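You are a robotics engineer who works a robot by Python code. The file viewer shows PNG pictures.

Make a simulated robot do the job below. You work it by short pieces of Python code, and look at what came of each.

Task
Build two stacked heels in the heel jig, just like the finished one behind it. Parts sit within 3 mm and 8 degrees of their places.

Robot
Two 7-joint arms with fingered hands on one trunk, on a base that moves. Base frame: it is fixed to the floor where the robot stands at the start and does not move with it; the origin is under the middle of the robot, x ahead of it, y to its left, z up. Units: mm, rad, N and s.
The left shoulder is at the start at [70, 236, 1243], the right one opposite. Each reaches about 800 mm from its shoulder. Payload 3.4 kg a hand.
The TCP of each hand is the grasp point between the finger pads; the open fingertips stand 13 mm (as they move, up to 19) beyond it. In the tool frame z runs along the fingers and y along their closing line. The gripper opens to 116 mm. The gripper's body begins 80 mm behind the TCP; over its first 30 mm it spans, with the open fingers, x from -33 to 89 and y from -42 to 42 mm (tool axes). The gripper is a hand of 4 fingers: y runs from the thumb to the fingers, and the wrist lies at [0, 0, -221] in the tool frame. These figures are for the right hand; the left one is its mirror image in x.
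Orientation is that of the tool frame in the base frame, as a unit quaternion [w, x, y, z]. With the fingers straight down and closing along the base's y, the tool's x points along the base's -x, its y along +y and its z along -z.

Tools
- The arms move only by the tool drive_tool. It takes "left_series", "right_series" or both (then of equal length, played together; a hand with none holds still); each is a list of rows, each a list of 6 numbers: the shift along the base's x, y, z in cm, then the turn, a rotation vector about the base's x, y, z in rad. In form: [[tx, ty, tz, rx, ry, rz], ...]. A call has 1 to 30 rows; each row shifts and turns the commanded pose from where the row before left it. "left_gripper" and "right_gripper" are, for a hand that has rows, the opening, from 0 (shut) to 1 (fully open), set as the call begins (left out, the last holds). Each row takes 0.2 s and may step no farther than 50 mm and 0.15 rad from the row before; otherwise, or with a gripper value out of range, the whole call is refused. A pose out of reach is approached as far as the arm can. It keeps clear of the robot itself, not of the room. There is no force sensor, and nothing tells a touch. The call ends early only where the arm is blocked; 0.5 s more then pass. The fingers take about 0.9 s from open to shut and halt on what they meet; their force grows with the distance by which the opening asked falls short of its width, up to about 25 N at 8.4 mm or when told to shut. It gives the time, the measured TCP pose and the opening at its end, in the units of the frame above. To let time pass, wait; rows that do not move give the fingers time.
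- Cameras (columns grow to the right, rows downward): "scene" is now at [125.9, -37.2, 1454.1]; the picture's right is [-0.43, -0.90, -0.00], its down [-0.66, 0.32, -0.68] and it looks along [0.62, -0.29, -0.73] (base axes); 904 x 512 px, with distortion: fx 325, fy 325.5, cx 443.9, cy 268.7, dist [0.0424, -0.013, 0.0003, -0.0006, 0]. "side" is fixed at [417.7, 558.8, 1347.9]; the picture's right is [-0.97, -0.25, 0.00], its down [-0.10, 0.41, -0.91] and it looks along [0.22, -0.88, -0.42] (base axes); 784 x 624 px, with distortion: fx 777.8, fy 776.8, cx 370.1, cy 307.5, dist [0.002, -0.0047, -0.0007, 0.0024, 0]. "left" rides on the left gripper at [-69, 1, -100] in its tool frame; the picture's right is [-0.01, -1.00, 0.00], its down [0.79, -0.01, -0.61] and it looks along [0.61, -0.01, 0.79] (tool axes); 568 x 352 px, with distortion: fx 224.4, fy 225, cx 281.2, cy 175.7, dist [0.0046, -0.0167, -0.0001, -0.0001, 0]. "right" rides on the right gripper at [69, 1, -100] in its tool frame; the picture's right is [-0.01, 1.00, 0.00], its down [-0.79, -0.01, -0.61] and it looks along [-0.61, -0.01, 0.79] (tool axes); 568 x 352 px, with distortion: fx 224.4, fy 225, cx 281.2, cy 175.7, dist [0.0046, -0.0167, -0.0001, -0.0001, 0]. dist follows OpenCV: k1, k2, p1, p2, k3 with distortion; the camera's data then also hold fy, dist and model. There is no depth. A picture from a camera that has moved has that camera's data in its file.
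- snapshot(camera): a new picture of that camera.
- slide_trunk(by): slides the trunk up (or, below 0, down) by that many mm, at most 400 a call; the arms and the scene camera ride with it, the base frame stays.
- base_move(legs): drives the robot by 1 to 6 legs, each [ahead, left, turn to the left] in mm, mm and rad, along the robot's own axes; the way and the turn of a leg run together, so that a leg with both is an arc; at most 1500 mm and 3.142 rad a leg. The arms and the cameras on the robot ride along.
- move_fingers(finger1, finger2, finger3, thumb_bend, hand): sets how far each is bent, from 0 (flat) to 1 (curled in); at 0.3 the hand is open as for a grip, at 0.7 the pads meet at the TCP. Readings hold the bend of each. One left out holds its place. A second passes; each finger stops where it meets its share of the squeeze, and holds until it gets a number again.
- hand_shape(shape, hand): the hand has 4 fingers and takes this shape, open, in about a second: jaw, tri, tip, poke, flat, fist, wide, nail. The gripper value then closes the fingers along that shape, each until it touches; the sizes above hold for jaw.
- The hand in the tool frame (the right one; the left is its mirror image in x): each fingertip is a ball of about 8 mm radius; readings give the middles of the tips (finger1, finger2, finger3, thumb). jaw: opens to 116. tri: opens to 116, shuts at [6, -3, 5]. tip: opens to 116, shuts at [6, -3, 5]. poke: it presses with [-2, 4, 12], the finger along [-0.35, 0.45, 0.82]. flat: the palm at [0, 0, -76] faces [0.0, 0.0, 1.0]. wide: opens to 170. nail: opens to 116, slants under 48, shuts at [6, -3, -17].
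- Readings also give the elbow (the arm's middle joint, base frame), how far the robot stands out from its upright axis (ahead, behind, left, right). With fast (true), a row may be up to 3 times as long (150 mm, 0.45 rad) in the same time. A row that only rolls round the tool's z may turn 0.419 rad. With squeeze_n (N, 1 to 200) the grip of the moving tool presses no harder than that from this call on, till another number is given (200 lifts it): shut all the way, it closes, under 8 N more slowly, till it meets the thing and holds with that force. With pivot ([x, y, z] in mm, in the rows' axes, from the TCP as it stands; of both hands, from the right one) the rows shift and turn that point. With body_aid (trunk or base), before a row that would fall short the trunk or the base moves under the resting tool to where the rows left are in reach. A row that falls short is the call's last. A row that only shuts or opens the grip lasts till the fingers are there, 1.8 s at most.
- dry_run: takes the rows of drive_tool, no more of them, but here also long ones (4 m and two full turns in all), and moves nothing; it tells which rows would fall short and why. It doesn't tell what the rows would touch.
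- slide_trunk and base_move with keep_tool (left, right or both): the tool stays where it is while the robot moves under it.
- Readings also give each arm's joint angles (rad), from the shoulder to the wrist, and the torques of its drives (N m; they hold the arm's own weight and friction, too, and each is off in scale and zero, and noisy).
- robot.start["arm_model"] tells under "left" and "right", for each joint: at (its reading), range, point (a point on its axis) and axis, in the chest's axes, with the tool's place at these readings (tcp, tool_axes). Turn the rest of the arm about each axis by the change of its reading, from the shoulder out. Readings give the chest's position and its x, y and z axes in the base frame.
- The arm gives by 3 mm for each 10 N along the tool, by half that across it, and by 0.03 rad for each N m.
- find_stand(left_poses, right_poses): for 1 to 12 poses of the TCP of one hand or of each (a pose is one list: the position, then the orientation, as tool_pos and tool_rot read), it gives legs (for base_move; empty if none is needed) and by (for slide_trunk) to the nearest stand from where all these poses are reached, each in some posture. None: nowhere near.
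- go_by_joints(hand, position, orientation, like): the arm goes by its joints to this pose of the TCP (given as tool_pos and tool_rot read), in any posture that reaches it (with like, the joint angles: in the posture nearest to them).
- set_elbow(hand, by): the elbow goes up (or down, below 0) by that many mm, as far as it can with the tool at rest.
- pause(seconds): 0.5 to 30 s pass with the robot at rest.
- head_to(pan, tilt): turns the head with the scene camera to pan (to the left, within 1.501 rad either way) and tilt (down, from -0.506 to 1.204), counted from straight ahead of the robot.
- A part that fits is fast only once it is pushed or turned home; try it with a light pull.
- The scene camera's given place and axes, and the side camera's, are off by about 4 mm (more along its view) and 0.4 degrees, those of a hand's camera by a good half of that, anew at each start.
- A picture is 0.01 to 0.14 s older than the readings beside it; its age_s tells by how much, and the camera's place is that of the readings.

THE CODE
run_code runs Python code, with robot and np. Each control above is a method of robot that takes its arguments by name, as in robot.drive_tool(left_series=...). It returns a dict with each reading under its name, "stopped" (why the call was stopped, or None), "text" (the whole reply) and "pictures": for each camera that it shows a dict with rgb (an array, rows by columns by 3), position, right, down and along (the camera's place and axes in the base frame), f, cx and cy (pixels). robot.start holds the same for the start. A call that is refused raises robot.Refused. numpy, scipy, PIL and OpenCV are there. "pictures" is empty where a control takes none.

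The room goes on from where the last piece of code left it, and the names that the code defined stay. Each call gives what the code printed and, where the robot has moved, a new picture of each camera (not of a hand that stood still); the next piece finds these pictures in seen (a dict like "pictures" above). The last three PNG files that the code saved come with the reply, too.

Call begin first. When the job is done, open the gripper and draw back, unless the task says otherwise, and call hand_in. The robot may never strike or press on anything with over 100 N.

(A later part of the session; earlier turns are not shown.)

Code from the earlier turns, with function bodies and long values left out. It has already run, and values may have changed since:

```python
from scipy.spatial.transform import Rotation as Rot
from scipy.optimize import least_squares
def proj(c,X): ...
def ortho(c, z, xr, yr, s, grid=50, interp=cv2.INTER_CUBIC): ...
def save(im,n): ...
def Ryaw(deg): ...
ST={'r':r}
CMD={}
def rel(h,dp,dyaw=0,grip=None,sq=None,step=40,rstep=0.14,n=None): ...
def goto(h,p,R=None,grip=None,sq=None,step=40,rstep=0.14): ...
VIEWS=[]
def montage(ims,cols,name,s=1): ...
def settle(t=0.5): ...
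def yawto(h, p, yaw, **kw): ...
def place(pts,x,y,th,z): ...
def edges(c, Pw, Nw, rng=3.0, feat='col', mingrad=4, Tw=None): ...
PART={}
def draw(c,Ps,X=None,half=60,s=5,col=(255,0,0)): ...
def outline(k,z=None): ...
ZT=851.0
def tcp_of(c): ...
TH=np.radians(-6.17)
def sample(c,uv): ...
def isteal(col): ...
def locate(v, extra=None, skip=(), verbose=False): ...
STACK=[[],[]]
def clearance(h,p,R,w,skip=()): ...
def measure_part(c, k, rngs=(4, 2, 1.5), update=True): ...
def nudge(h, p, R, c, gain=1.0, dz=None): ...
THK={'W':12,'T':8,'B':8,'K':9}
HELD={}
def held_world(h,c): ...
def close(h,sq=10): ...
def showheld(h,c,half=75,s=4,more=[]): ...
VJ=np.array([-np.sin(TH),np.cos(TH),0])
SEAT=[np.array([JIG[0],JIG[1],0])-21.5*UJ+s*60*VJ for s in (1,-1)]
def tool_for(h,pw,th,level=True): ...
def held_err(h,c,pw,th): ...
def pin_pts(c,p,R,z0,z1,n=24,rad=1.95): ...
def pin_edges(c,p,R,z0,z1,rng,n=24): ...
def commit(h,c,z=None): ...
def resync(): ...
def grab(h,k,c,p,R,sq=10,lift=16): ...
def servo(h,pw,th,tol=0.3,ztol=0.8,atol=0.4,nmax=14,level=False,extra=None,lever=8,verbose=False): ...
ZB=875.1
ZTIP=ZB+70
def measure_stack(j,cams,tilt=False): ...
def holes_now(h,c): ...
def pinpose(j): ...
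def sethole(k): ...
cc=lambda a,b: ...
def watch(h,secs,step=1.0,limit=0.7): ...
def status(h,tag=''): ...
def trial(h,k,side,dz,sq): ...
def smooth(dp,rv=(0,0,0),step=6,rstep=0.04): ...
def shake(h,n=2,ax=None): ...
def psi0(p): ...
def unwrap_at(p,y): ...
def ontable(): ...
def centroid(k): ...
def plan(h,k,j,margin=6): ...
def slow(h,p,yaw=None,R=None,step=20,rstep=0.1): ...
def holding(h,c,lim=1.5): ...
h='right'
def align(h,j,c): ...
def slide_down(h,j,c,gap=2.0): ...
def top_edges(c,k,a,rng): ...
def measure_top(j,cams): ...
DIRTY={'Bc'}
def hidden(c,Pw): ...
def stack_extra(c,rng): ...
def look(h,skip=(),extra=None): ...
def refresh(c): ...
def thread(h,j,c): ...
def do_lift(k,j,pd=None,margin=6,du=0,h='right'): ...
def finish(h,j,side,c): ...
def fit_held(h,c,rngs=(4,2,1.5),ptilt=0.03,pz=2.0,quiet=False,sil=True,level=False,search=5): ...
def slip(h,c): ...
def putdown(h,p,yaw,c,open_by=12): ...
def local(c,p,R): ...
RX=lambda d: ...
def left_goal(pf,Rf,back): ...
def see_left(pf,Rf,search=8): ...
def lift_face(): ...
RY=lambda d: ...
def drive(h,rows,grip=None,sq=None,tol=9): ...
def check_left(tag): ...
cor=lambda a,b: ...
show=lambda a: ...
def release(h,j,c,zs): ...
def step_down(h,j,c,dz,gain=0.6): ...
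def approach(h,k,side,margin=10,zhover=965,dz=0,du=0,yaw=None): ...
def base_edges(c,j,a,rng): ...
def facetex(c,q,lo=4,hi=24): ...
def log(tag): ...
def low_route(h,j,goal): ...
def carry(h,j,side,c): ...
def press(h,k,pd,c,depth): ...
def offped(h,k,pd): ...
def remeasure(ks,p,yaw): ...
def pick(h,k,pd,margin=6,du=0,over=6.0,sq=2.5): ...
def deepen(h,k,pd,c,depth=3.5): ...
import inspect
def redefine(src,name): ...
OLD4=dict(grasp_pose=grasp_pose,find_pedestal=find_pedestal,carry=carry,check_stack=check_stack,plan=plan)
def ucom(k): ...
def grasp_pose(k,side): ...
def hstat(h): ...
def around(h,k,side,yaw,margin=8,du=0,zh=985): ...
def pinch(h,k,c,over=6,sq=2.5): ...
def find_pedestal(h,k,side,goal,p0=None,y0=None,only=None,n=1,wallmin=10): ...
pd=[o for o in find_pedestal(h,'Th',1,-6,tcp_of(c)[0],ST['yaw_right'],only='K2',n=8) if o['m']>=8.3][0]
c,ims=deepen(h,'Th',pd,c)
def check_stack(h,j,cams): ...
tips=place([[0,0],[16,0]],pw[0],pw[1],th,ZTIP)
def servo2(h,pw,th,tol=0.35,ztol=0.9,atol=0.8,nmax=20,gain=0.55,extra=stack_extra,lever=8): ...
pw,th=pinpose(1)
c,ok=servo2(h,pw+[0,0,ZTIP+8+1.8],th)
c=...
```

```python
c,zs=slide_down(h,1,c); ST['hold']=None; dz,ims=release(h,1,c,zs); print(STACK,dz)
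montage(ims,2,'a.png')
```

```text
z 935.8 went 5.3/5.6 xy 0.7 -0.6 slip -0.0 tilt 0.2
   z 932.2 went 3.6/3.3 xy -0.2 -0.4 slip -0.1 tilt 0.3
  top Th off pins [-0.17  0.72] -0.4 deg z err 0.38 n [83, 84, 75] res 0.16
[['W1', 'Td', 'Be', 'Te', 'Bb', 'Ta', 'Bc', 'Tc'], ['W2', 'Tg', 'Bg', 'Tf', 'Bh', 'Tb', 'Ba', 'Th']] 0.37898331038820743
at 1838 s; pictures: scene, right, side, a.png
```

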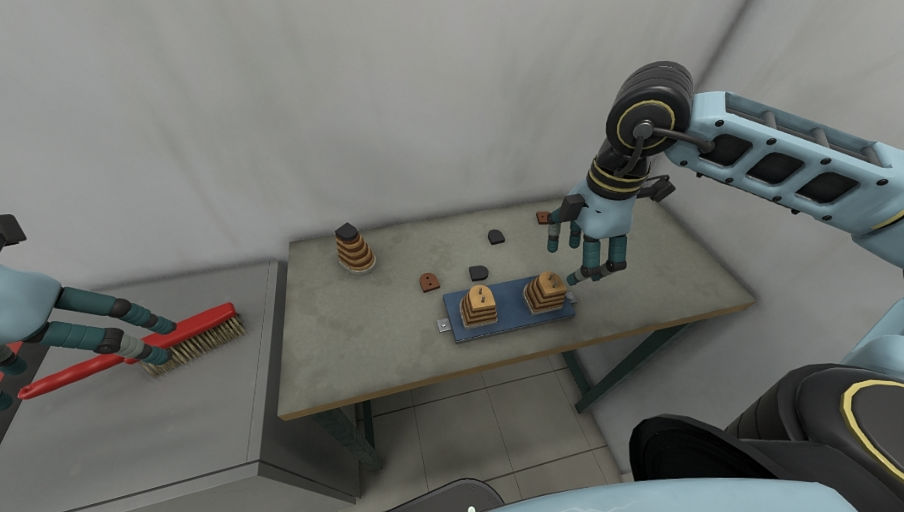

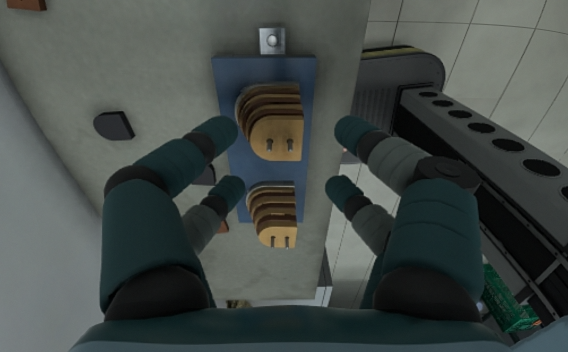

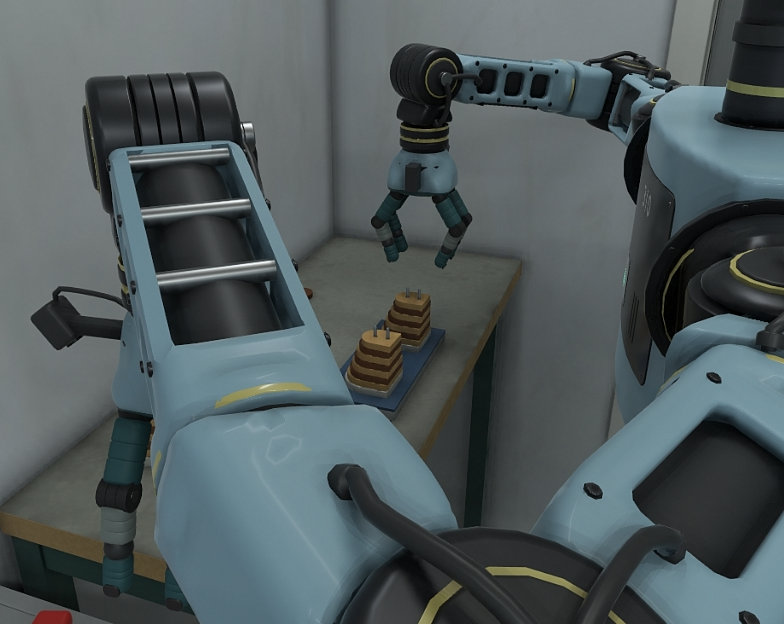

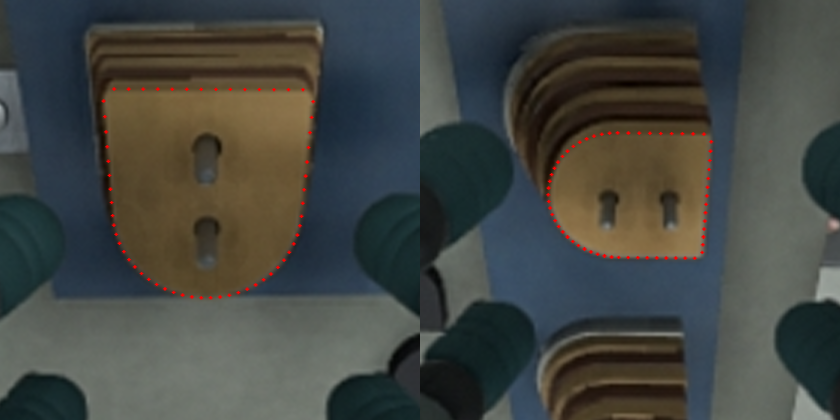

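```python
def measure_pins(j,cams,update=True):
    q=PART[STACK[j][0]]; a=np.array([q['x'],q['y'],q['th']]); z0=PART[STACK[j][-1]]['z']-ZB+2.0; z1=67; n=8
    T=lambda a:(np.array([a[0],a[1],ZB]),Rot.from_euler('z',a[2])); sat=lambda x:(x[:,0]-x[:,2])/(x[:,0]+x[:,2]+4)
    for rng in (2.5,1.5,1.5):
        M=[]
        for c in cams:
            Pw,Nw,Tw=pin_pts(c,*T(a),z0,z1,n); e,nn,ok=edges(c,Pw,Nw,rng,(1,0,-1),2.0,Tw=Tw) if False else edges(c,Pw,Nw,rng,(-0.7,0,0.7),1.5,Tw=Tw)
            ci=sample(c,proj(c,Pw-1.95*Nw)); co=sample(c,e+2.5*nn); ok&=(sat(ci)<sat(co)-0.08)&~isteal(ci)&~isteal(co)
            o=ok.reshape(2,2,n); o[:]=o.all(1,keepdims=True); M.append((c,e,nn,o.ravel()))
        def res(a): return np.r_[np.concatenate([((proj(c,pin_pts(c,*T(a),z0,z1,n)[0][ok])-e[ok])*nn[ok]).sum(1)/0.5 for c,e,nn,ok in M if ok.any()]),(a-[q['x'],q['y'],q['th']])/[1.5,1.5,.03]]
        s=least_squares(res,a,x_scale=[1,1,.03]); a=s.x
    t=PART[STACK[j][-1]]
    print('  pins',j,'off seat',a[:2]-SEAT[j][:2],'%.2f deg'%np.degrees(a[2]-TH),'moved',a[:2]-[q['x'],q['y']],'top off pins',np.array([t['x'],t['y']])-a[:2],'%.1f deg'%np.degrees(t['th']-a[2]),'n',[int(m[3].sum()) for m in M],'res %.2f'%np.median(np.abs(s.fun)))
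    if update: q.update(x=a[0],y=a[1],th=a[2])
    return [draw(c,[pin_pts(c,*T(a),z0,z1,n)[0][ok],outline(STACK[j][-1])],[a[0]+8,a[1],ZTIP-8],40,5) for c,e,nn,ok in M]
cams=[locate(v,skip=tuple(DIRTY)) for v in VIEWS[-3:]]
ims=measure_pins(1,cams,False); montage(ims,3,'a.png')
```

```text
pins 1 off seat [-0.84 -0.6 ] -0.21 deg moved [-0.24  0.51] top off pins [0.08 0.21] -0.8 deg n [32, 32, 32] res 0.39
at 1838 s; pictures: a.png
```

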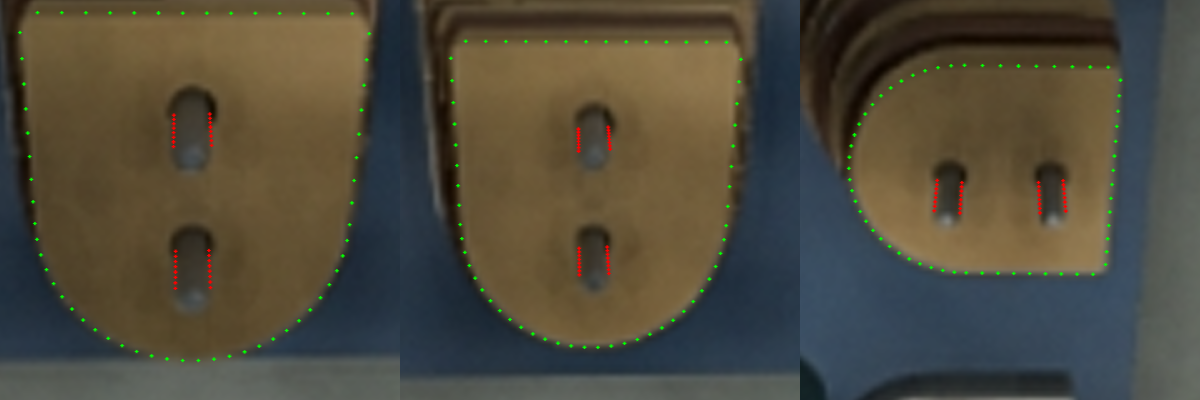

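```python
ims=measure_pins(1,cams,True)
c=remeasure(['Bd','K2'],[725,-225,985],20)
for o in find_pedestal(h,'Bd',1,-6,n=10): print(o)
montage([draw(c,[outline('Bd'),outline('K2')],None,s=2)],1,'a.png')
```

```text
pins 1 off seat [-0.84 -0.6 ] -0.21 deg moved [-0.24  0.51] top off pins [0.08 0.21] -0.8 deg n [32, 32, 32] res 0.39
  remeasured Bd (array([ 0.84, -0.18,  0.17]), 45, 0.11, True) [0.22 0.28 0.59]
  remeasured K2 (array([-1.01, -0.13, -0.16]), 42, 0.05, False) [0.22 0.28 0.59]
{'cost': 133, 'b': 'K2', 'y': np.float64(75.61347659141711), 'p': array([ 706.14, -266.19,  869.18]), 'm': np.float64(8.4), 'y0': np.float64(1.6827647592876644), 'cl': ('jig', 4.4), 'path': ('K2', 7.3), 'side': 1}
{'cost': 133, 'b': 'K2', 'y': np.float64(78.61347659141711), 'p': array([ 705.17, -265.97,  869.18]), 'm': np.float64(8.5), 'y0': np.float64(1.6827647592876644), 'cl': ('jig', 4.3), 'path': ('K2', 7.4), 'side': 1}
{'cost': 134, 'b': 'K2', 'y': np.float64(72.61347659141711), 'p': array([ 707.09, -266.47,  869.18]), 'm': np.float64(8.3), 'y0': np.float64(1.6827647592876644), 'cl': ('jig', 4.7), 'path': ('K2', 7.3), 'side': 1}
{'cost': 135, 'b': 'K2', 'y': np.float64(81.61347659141711), 'p': array([ 704.19, -265.8 ,  869.18]), 'm': np.float64(8.5), 'y0': np.float64(1.6827647592876644), 'cl': ('jig', 4.2), 'path': ('K2', 7.4), 'side': 1}
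{'cost': 136, 'b': 'K2', 'y': np.float64(63.61347659141711), 'p': array([ 708.09, -273.4 ,  869.18]), 'm': np.float64(8.3), 'y0': np.float64(1.6827647592876644), 'cl': ('jig', 4.7), 'path': ('K2', 7.0), 'side': 1}
{'cost': 136, 'b': 'K2', 'y': np.float64(60.61347659141711), 'p': array([ 708.67, -273.76,  869.18]), 'm': np.float64(8.2), 'y0': np.float64(1.6827647592876644), 'cl': ('jig', 4.9), 'path': ('K2', 7.0), 'side': 1}
{'cost': 137, 'b': 'K2', 'y': np.float64(69.61347659141711), 'p': array([ 708.04, -266.79,  869.18]), 'm': np.float64(8.1), 'y0': np.float64(1.6827647592876644), 'cl': ('jig', 4.9), 'path': ('K2', 7.2), 'side': 1}
{'cost': 138, 'b': 'K2', 'y': np.float64(66.61347659141711), 'p': array([ 707.49, -273.06,  869.18]), 'm': np.float64(8.3), 'y0': np.float64(1.6827647592876644), 'cl': ('jig', 4.6), 'path': ('K2', 7.0), 'side': 1}
{'cost': 139, 'b': 'K2', 'y': np.float64(57.61347659141711), 'p': array([ 709.22, -274.16,  869.18]), 'm': np.float64(8.0), 'y0': np.float64(1.6827647592876644), 'cl': ('jig', 5.2), 'path': ('K2', 7.0), 'side': 1}
{'cost': 139, 'b': 'K2', 'y': np.float64(84.61347659141711), 'p': array([ 703.2 , -265.68,  869.18]), 'm': np.float64(8.4), 'y0': np.float64(1.6827647592876644), 'cl': ('jig', 3.8), 'path': ('K2', 7.5), 'side': 1}
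at 1841 s; pictures: scene, right, side, a.png
```

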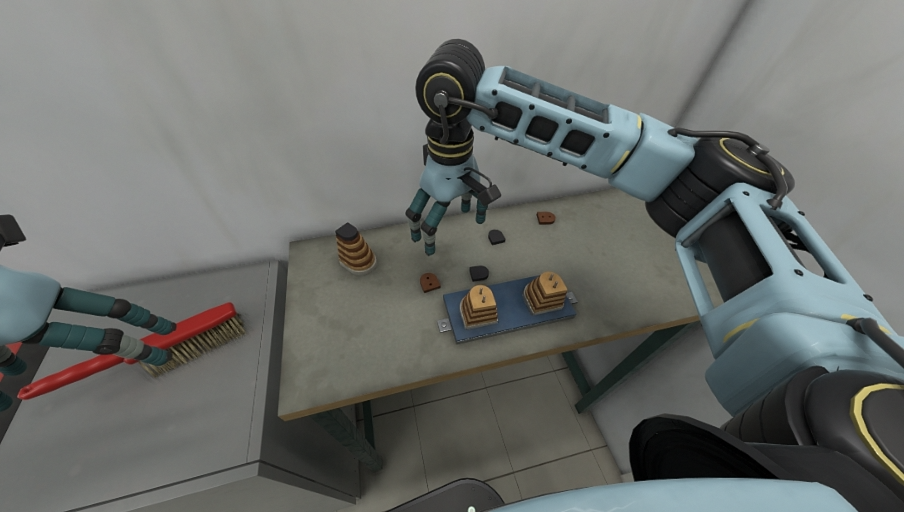

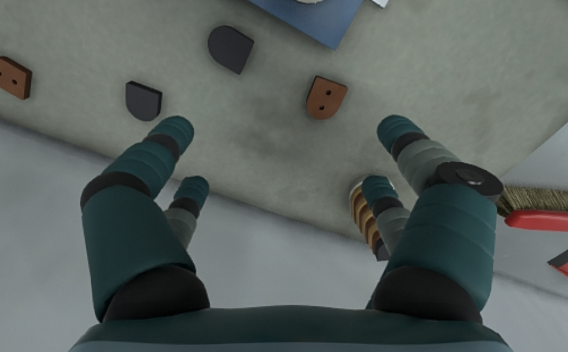

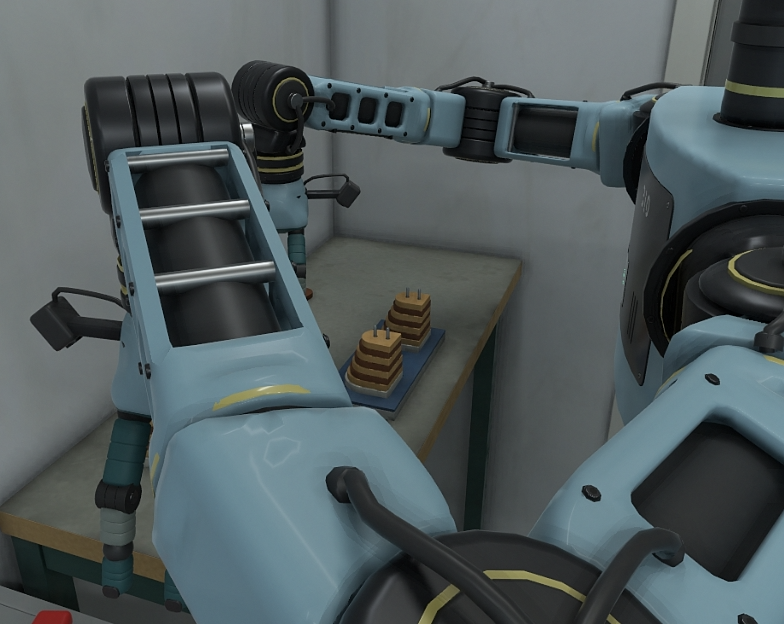

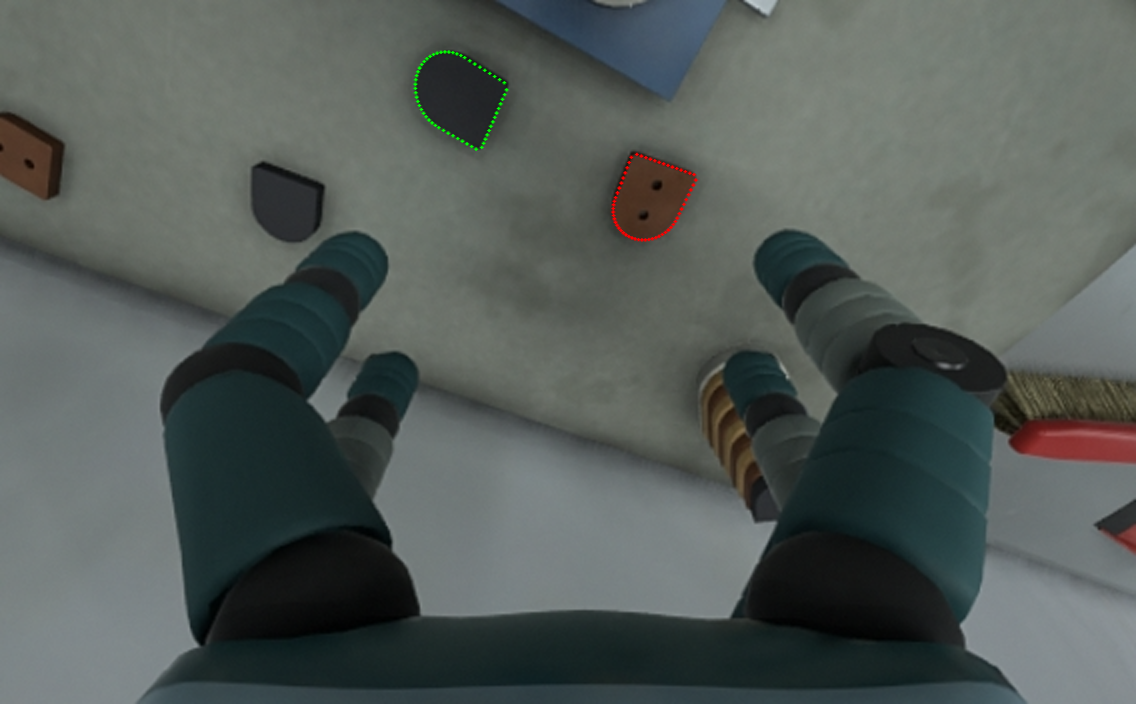

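```python
pd=find_pedestal(h,'Bd',1,-6)[0]
c=around(h,'Bd',1,pd['y0'],zh=975)
c=pinch(h,'Bd',c); ims=[showheld(h,c,70,3)]
slow(h,CMD[h][0]+[0,0,18],step=5); c=look(h); print('lifted',holding(h,c,1.0))
c,im=deepen(h,'Bd',pd,c); DIRTY.add(pd['b']); print(hstat(h))
montage(ims+im,3,'a.png')
```

```text
around it [-0.63 -0.56 -4.41] (array([ 0.26,  0.82, -0.  ]), 64, 0.13, True)
  tcp z 863.44 err in tool [ 0.46 -0.6 ]
  closed w 29.7 of 34 [ 23.8   4.3  19.4   4.5 -20.2   4.3 -22.7   4.8]
   com [18.69  1.26  5.1 ] pitch 0.1 roll -0.3 twist 0.0
lifted [ 0.07 -0.06 -0.09 -0.01]
  over pedestal [ 0.03 -0.14 -0.16 -0.1 ]
  pressed: tcp z err -1.67 [-0.53 -0.22]
  held Bd in tool [25.61  1.16 -0.63] u -57.3 up [-0.23 -0.05] n 77 res 0.10
  held Bd in tool [25.87  1.17 -0.37] u -57.29 up [-0.93  0.07] n 80 res 0.12
  w 30.3
com [17.99  1.15 -0.25] pitch -0.9 roll 0.1 twist -0.1
at 1872 s; pictures: scene, right, side, a.png
```

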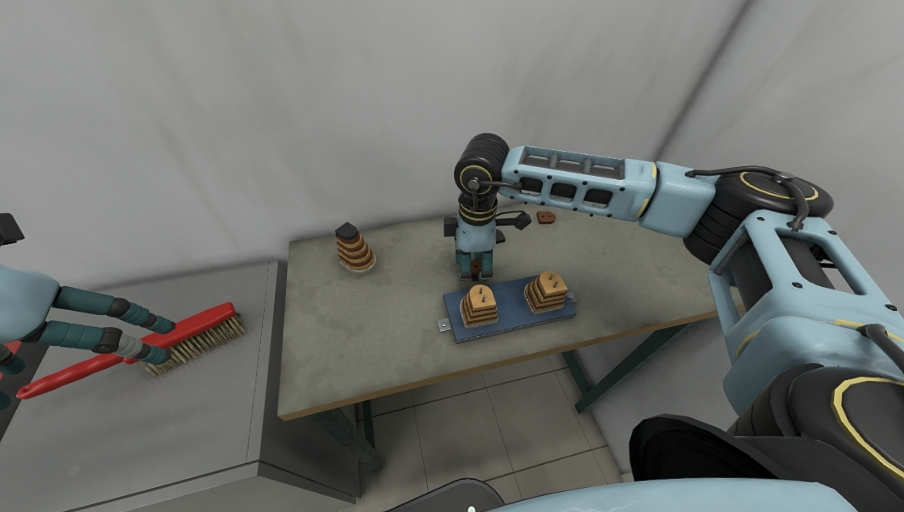

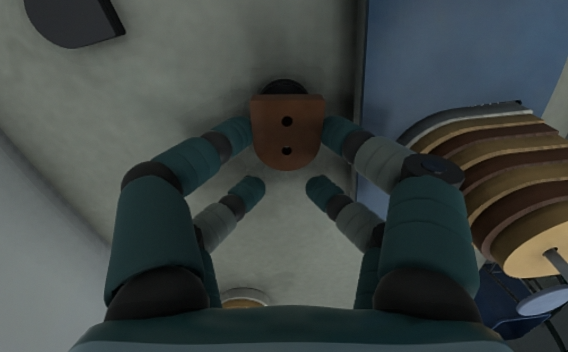

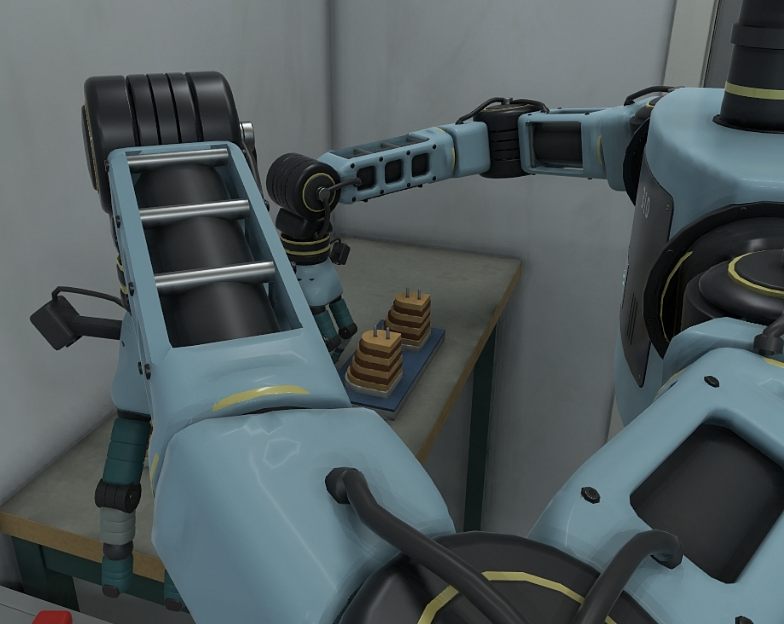

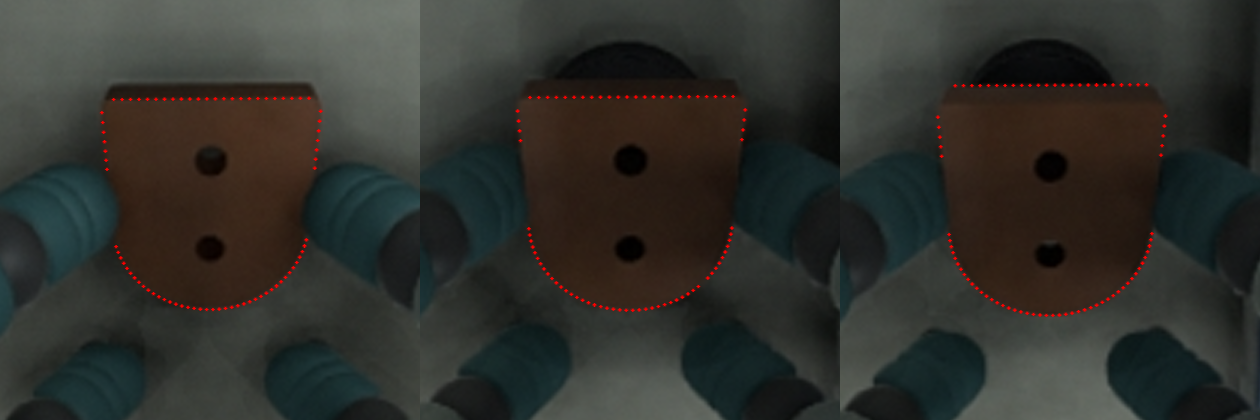

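```python
def align(h,j,c,gap=1.8):
    pw,th=pinpose(j); t=THK[HELD[h]['k'][0]]; p,R=tool_for(h,pw+[0,0,ZTIP+t+6],th,False); nudge(h,p,R,c)
    return servo2(h,pw+[0,0,ZTIP+t+gap],th)
c=carry(h,1,1,c); print(hstat(h))
c,ok=align(h,1,c); print(ok,holding(h,c,1.0))
if ok:
    for dz in (4.5,4,4):
        c,went,s=step_down(h,1,c,dz,0.6)
        if went<dz-2.4 or s[0][2]<-1.0 or np.abs(s[1][:2]).max()>3: print('caught'); break
montage([showheld(h,c,70,5)],1,'a.png')
```

```text
route [[711.0, -374.0]] [-6.] 6.0
  up [0.6  1.16 0.56 0.49]
  over pins [0.76 0.77 0.49 0.53]
  held Bd in tool [25.66  1.41 -0.25] u -57.28 up [-1.28  1.34] n 71 res 0.09
com [17.78  1.4  -0.07] pitch -1.3 roll 1.3 twist -0.0
   servo [[-1.3, 1.0, -1.5], [-1.6, -0.2, -1.0], [-0.7, 0.3, -0.6], [0.6, 0.0, -0.1], [-0.6, -0.2, 0.2], [-0.6, -0.3, 0.2], [-0.6, -0.3, 0.2], [0.6, 0.0, -0.5], [0.5, 0.2, 0.3], [-0.3, -0.1, 0.3]] 0.05 (0, [30, 57, 21, 28]) True
True [ 0.01 -0.21 -0.06  0.06]
   z 951.6 went 3.0/4.5 xy -0.1 0.3 slip 0.0 tilt 0.4
   z 947.1 went 4.5/4.0 xy 0.2 0.3 slip 0.2 tilt 0.9
   z 942.9 went 4.3/4.0 xy -0.1 -0.1 slip -1.5 tilt 2.1
caught
at 1897 s; pictures: scene, right, side, a.png
```

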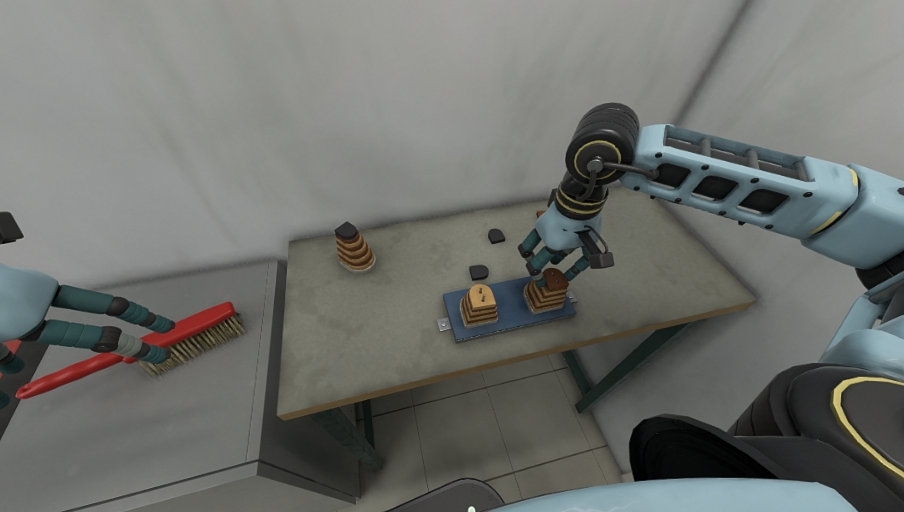

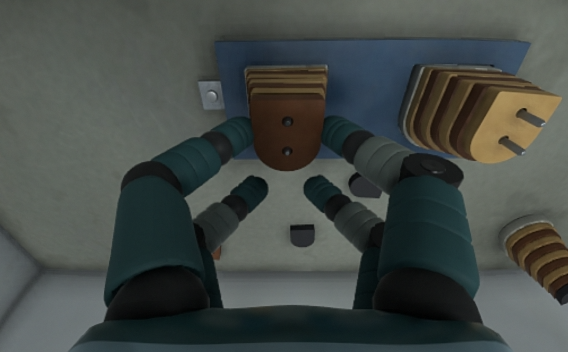

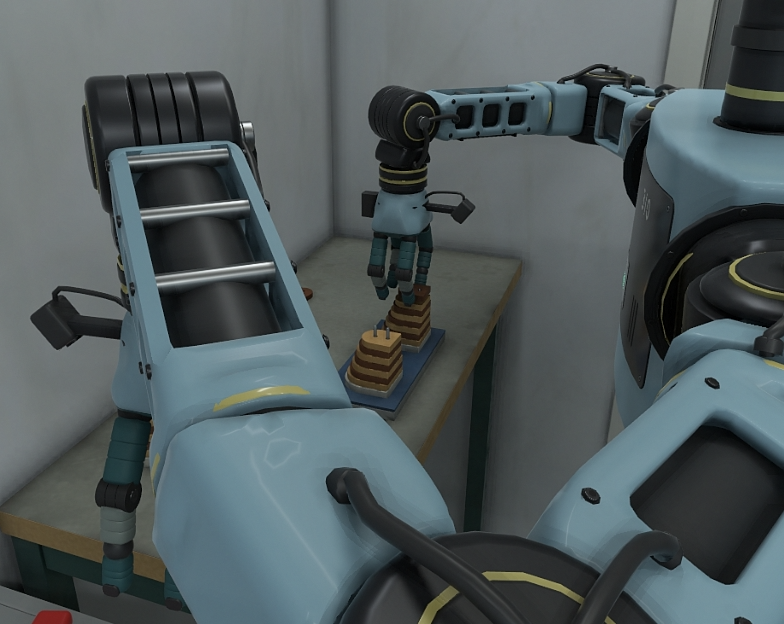

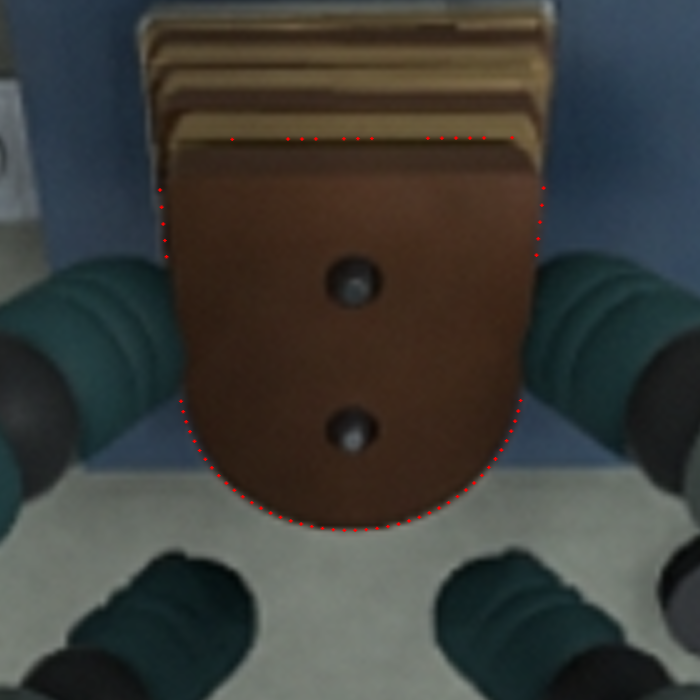

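```python
def check_stack(h,j,cams):
    k=STACK[j][-1]; pw,th=pinpose(j); z=max(985,CMD[h][0][2])
    yawto(h,pw+[10,0,z]-15*VJ,84); cams.append(look(h))
    dz=measure_top(j,cams); PART[k]['z']+=0.6*dz; ST['cams']=cams
    return dz,[draw(cc,[outline(k)],pw+[10,0,PART[k]['z']+5],60,4) for cc in (cams[0],cams[-1])]
rel(h,[0,0,-1.2]); c=look(h,extra=stack_extra); print(held_world(h,c)[0])
zs=PART[STACK[1][-1]]['z']+8; ST['hold']=None; dz,ims=release(h,1,c,zs); print(STACK,dz,PART['Bd'])
montage(ims,2,'a.png')
ims=measure_pins(1,ST['cams'],False); montage(ims,3,'b.png')
```

```text
[ 583.22 -360.04  941.29]
  top Bd off pins [-0.31 -0.1 ] -0.2 deg z err -0.10 n [73, 78, 62] res 0.17
[['W1', 'Td', 'Be', 'Te', 'Bb', 'Ta', 'Bc', 'Tc'], ['W2', 'Tg', 'Bg', 'Tf', 'Bh', 'Tb', 'Ba', 'Th', 'Bd']] -0.0980623947478989 {'x': np.float64(582.6516421974352), 'y': np.float64(-360.46892362256904), 'th': np.float64(-0.11569566732179701), 'W': 34, 'L': 39, 'e': 10, 'z': np.float64(938.6597692508134)}
  pins 1 off seat [-1.1  -0.65] 0.13 deg moved [-0.26 -0.05] top off pins [-0.06 -0.05] -0.6 deg n [32, 32, 32] res 0.64
at 1905 s; pictures: scene, right, side, a.png, b.png
```

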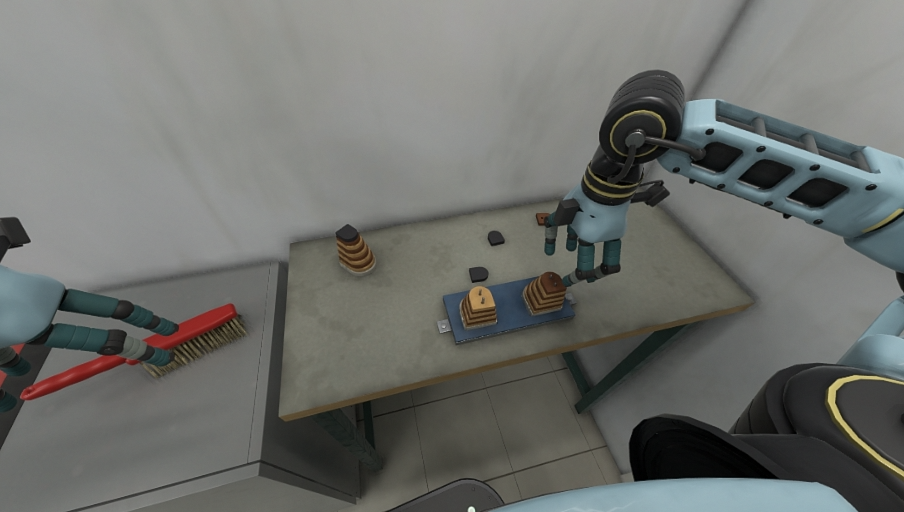

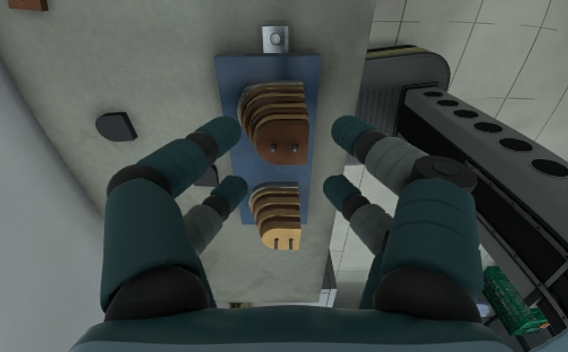

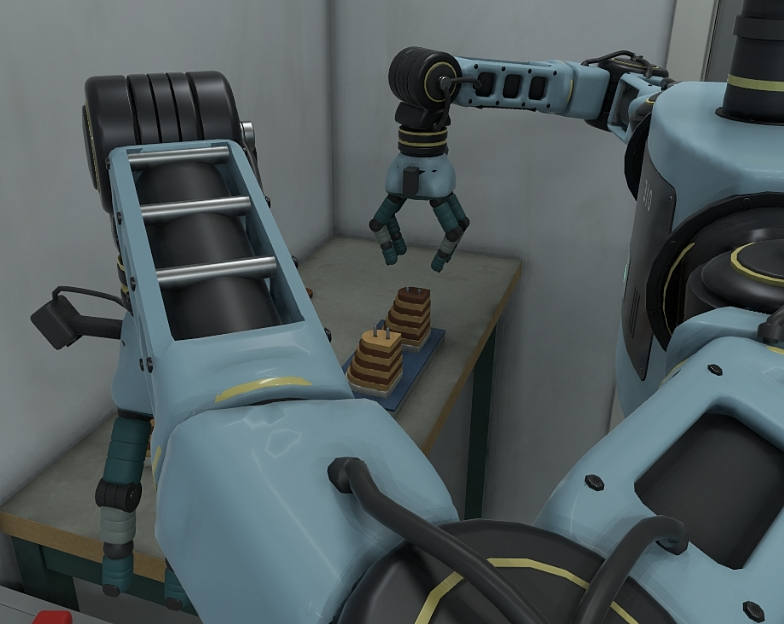

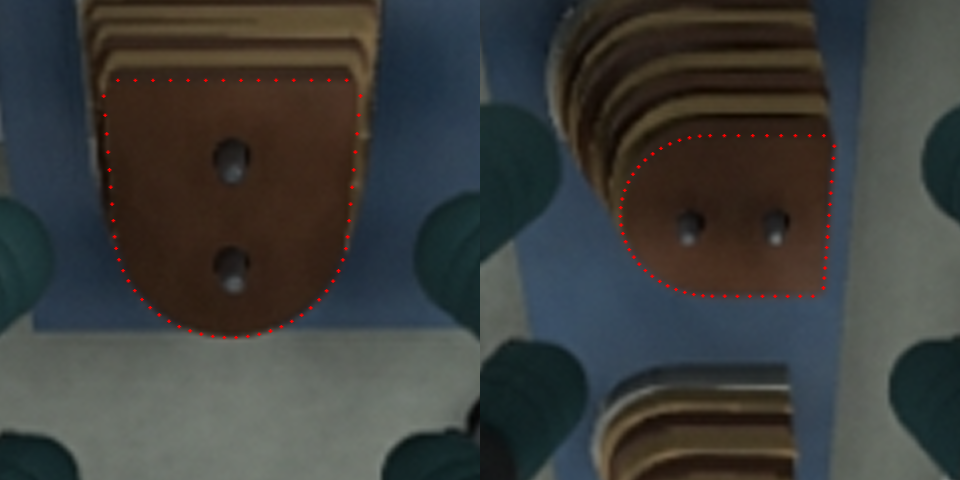

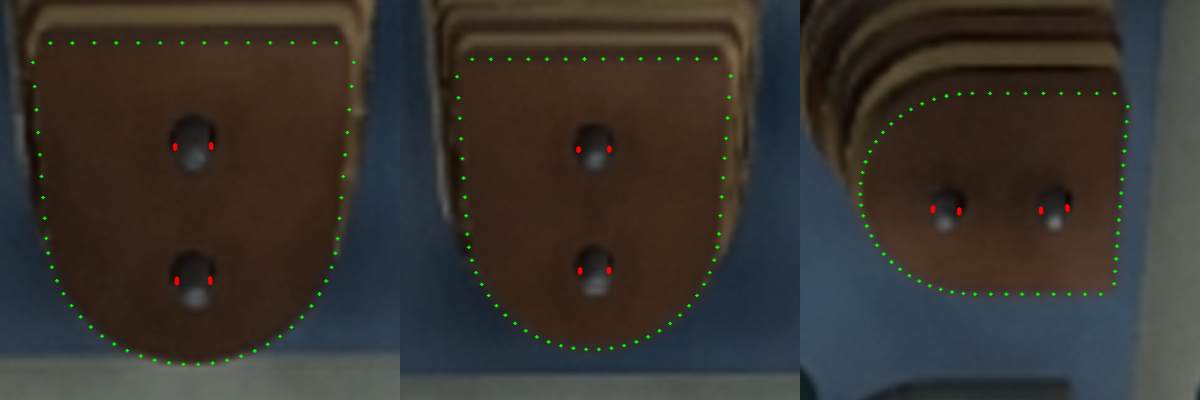

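```python
ims=measure_pins(1,ST['cams'],True)
c=remeasure(['Bf'],[745,-470,985],71)
r=ST['r']; print([k for k in r if k not in ('text','pictures')])
print(r['text'][-900:])
goto(h,[745,-470,940]); c=look(h,skip=('Bf',)); print(measure_part(c,'Bf'),PART['Bf'],tcp_of(c)[0]); sethole('Bf')
im=ortho(c,ZT,(700,900),(-600,-380),4,grid=20); save(im,'a.png')
```

```text
pins 1 off seat [-1.1  -0.65] 0.13 deg moved [-0.26 -0.05] top off pins [-0.06 -0.05] -0.6 deg n [32, 32, 32] res 0.64
  remeasured Bf (array([-0.18,  0.58, -0.48]), 44, 0.11, True) [0.45 0.6  0.5 ]
['stopped', 't', 'left_tool_pos', 'left_tool_rot', 'left_gripper_width', 'left_shape', 'left_bend', 'left_fingertips', 'left_joint angles', 'left_joint torques', 'left_elbow', 'right_tool_pos', 'right_tool_rot', 'right_gripper_width', 'right_shape', 'right_bend', 'right_fingertips', 'right_joint angles', 'right_joint torques', 'right_elbow', 'trunk travel left (down, up)', 'robot x, y, heading', 'stands out', 'chest position', 'chest axes', 'head pan, tilt']
]]
left_joint angles: [1.484, 1.213, -1.127, 2.155, -1.398, 1.888, -0.611]
left_joint torques: [11.45, 0.95, 5.62, 0.22, 0.11, 0.16, 0.02]
left_elbow: [419.3, 429.3, 1164.8]
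right_tool_pos: [742.4, -468.1, 985.7]
right_tool_rot: [-0.001, -0.581, 0.814, -0.003]
right_gripper_width: 92.7
right_shape: jaw
right_bend: [0.38, 0.38, 0.38, 0.39]
right_fingertips: [[18.4, 53.7, 5.1], [-18.7, 54.7, 4.5], [-19.0, -54.1, 5.0], [18.7, -54.1, 5.0]]
right_joint angles: [1.347, 1.103, -1.112, 1.422, -1.717, 1.806, 0.611]
right_joint torques: [10.72, 1.92, 6.07, 0.93, -0.04, 0.05, 0.03]
right_elbow: [447.0, -522.6, 1137.3]
trunk travel left (down, up): [-667.0, 273.0]
robot x, y, heading: [229.9, -50.3, 0.001]
stands out: [586.0, 263.0, 553.0, 536.0]
chest position: [233.9, -53.5, 1160.9]
chest axes: [[1.0, 0.0019, -0.0025], [-0.0019, 1.0, 0.0003], [0.0025, -0.0003, 1.0]]
head pan, tilt: [-0.349, 0.902]
(array([0.23, 0.3 , 0.32]), 44, 0.1, True) {'x': np.float64(798.487168152272), 'y': np.float64(-485.31173499670336), 'th': np.float64(-1.8985600640952562), 'W': 34, 'L': 39, 'e': 10, 'z': np.float64(858.8876279666908)} [ 742.38 -470.24  941.54]
at 1909 s; pictures: scene, right, side, a.png
```

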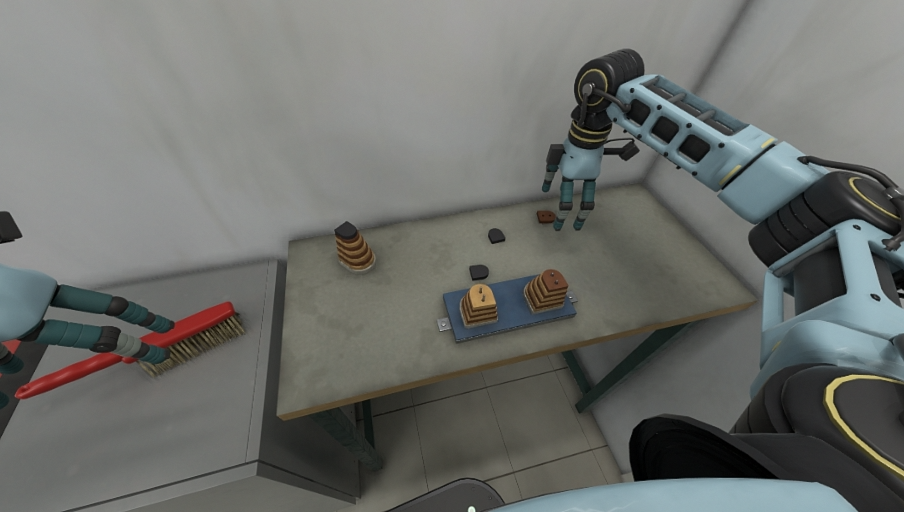

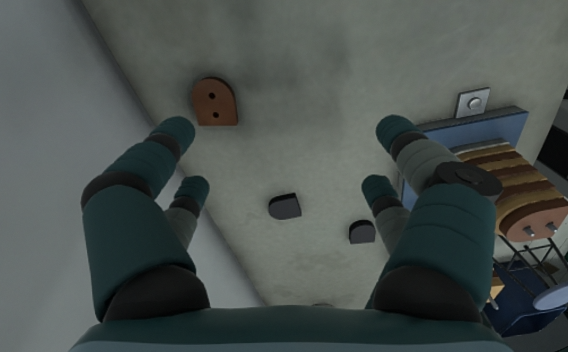

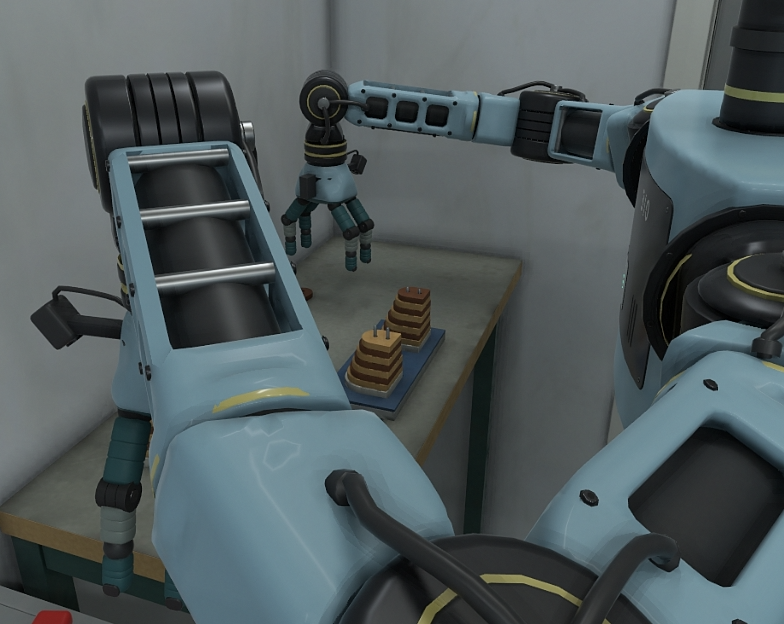

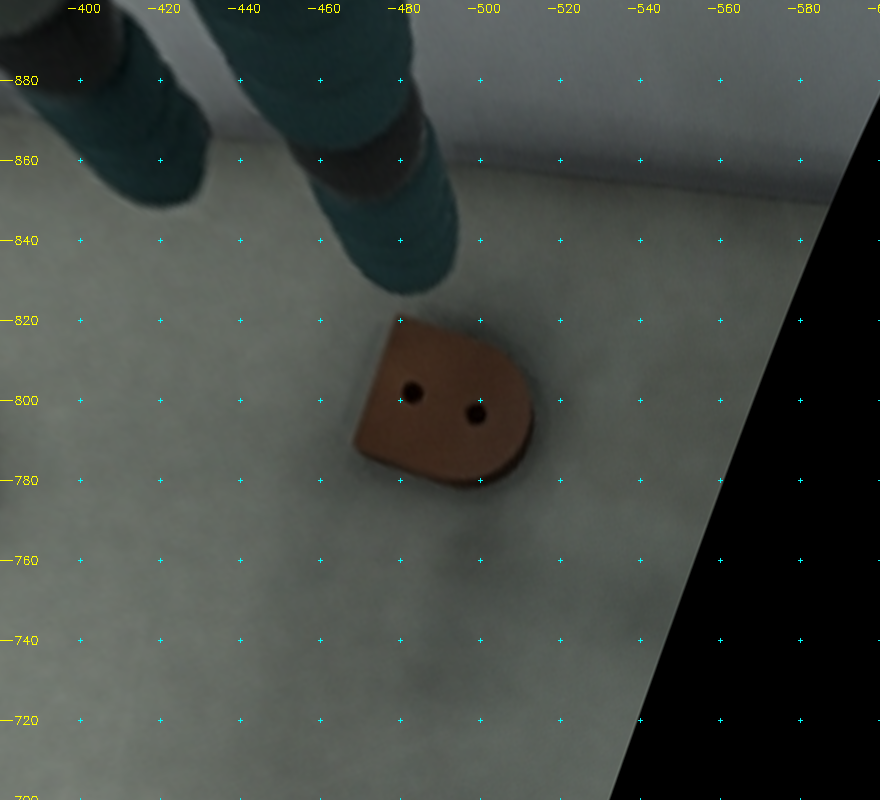

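```python
redefine(inspect.getsource(clearance).replace('905+','911+'),'clearance')
p,y,w=grasp_pose('Bf',-1); R=Ryaw(y); ty=R.apply([0,1,0]); print(p,y,ty)
for wv in (42,110):
    drive(h,[[0]*6]*4,grip=wv/116,sq=6); r=settle(); print(wv,'extent ahead of tcp',r['stands out'][0]+r['robot x, y, heading'][0]-r['right_tool_pos'][0],r['right_fingertips'])
pp=p+(63-17-8-4)*ty; print(pp,'wall',913+0.108*pp[1]-pp[0],clearance(h,pp,R,110,skip=('Bf',)),clearance(h,pp+40*ty,R,110,skip=('Bf',)))
```

```text
[ 802.07 -474.78  864.  ] 71.22052117525476 [-0.95  0.32  0.  ]
42 extent ahead of tcp 67.10000000000002 [[18.7, 29.1, 4.8], [-19.2, 30.0, 4.8], [-18.6, -29.8, 5.1], [19.4, -29.1, 4.8]]
110 extent ahead of tcp 76.10000000000002 [[18.1, 63.3, 4.8], [-19.0, 63.3, 4.8], [-18.9, -63.3, 4.2], [18.6, -62.6, 5.2]]
[ 769.88 -463.84  864.  ] wall 93.0283706166814 [('wall', -8.6), ('jig', 47.6), ('K1', 60.6)] [('jig', 14.8), ('wall', 30.4), ('Bg', 31.4)]
at 1913 s; pictures: scene, right, side
```

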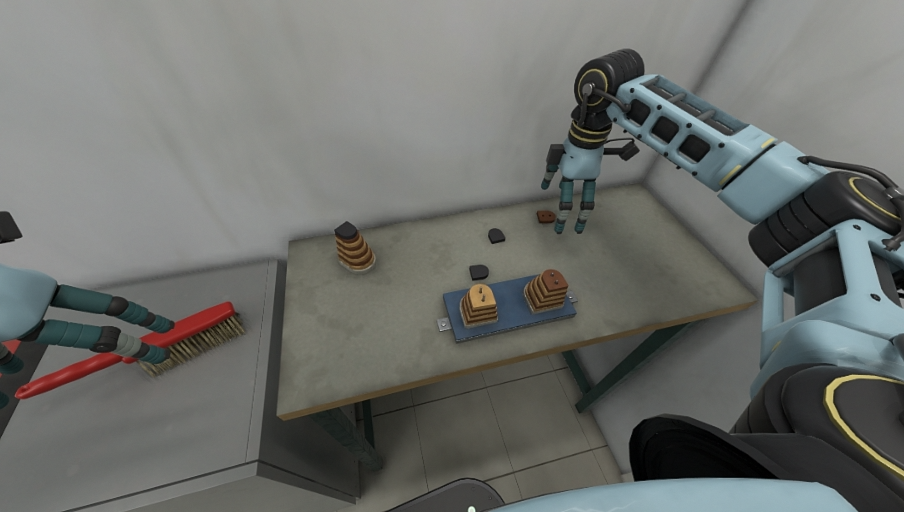

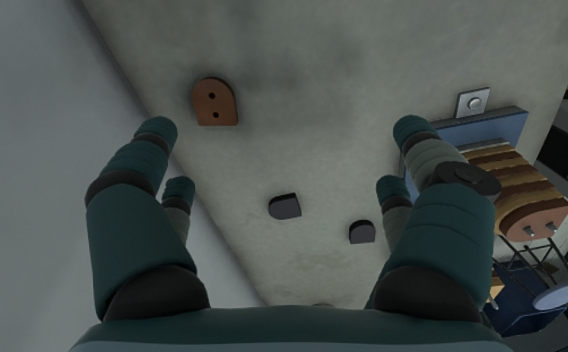

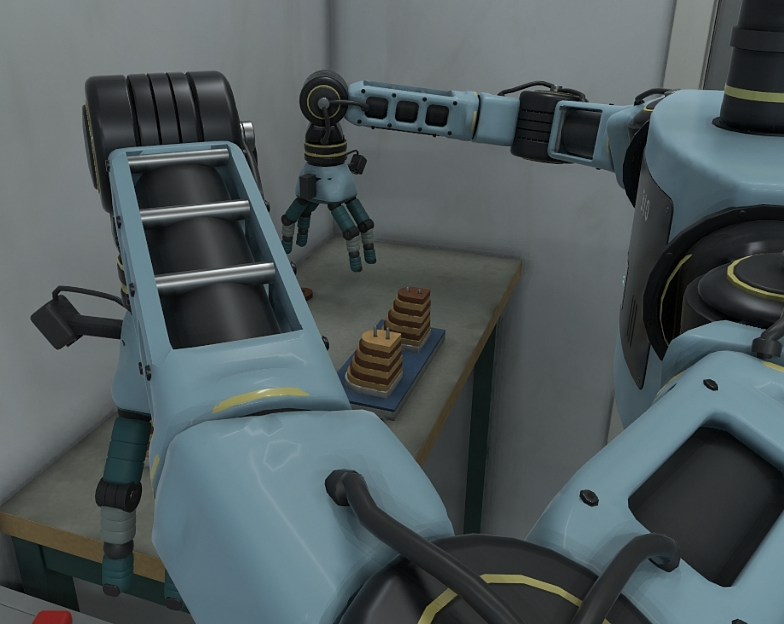

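```python
slow(h,[pp[0]-3,pp[1],ZT+13+30],yaw=y,step=15); c=look(h,skip=('Bf',)); print(measure_part(c,'Bf'))
def ptarget():
    p,y,w=grasp_pose('Bf',-1); R=Ryaw(y); return p+(63-17-8-4)*R.apply([0,1,0]),R
for zz in (14,14,3):
    pt,R=ptarget(); nudge(h,pt+[0,0,zz],R,c); c=look(h,skip=('Bf',)); m=measure_part(c,'Bf'); print(R.inv().apply(ptarget()[0]-tcp_of(c)[0]),m[0])
pt,R=ptarget(); nudge(h,pt+[0,0,0.2],R,c); c=look(h,skip=('Bf',)); m=measure_part(c,'Bf'); print(R.inv().apply(ptarget()[0]-tcp_of(c)[0]),m[0])
ims=[draw(c,[outline('Bf')],centroid('Bf'),80,3)]
for i in range(3):
    ty=Ryaw(ST['yaw_right']).apply([0,1,0]); d=13 
    slow(h,CMD[h][0]+d*ty,step=3); c=look(h,skip=('Bf',)); mv=d-(4 if i==0 else 0)
    PART['Bf']['x']+=mv*ty[0]; PART['Bf']['y']+=mv*ty[1]; m=measure_part(c,'Bf'); print(m,tcp_of(c)[0]); ims.append(draw(c,[outline('Bf')],centroid('Bf'),80,3))
    if abs(m[0][2])>12 or not m[3]: break
montage(ims,2,'a.png')
```

```text
(array([ 0.4 , -0.74, -0.04]), 44, 0.11, True)
[-0.73 -0.75 14.61] [ 0.17  0.1  -0.23]
[-0.02  0.52 14.06] [-1.38  0.29  0.39]
[0.39 0.04 2.32] [-1.23 -1.39 -0.07]
[-0.64 -0.79 -0.31] [ 1.4   0.22 -0.08]
(array([-0.39,  2.17, -0.37]), 38, 0.13, True) [ 756.5  -459.79  864.75]
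(array([ 1.29, -0.6 ,  0.14]), 37, 0.11, True) [ 744.89 -456.26  865.94]
(array([ 0.41, -0.46, -2.59]), 36, 0.13, True) [ 732.13 -453.65  865.83]
at 1929 s; pictures: scene, right, side, a.png
```

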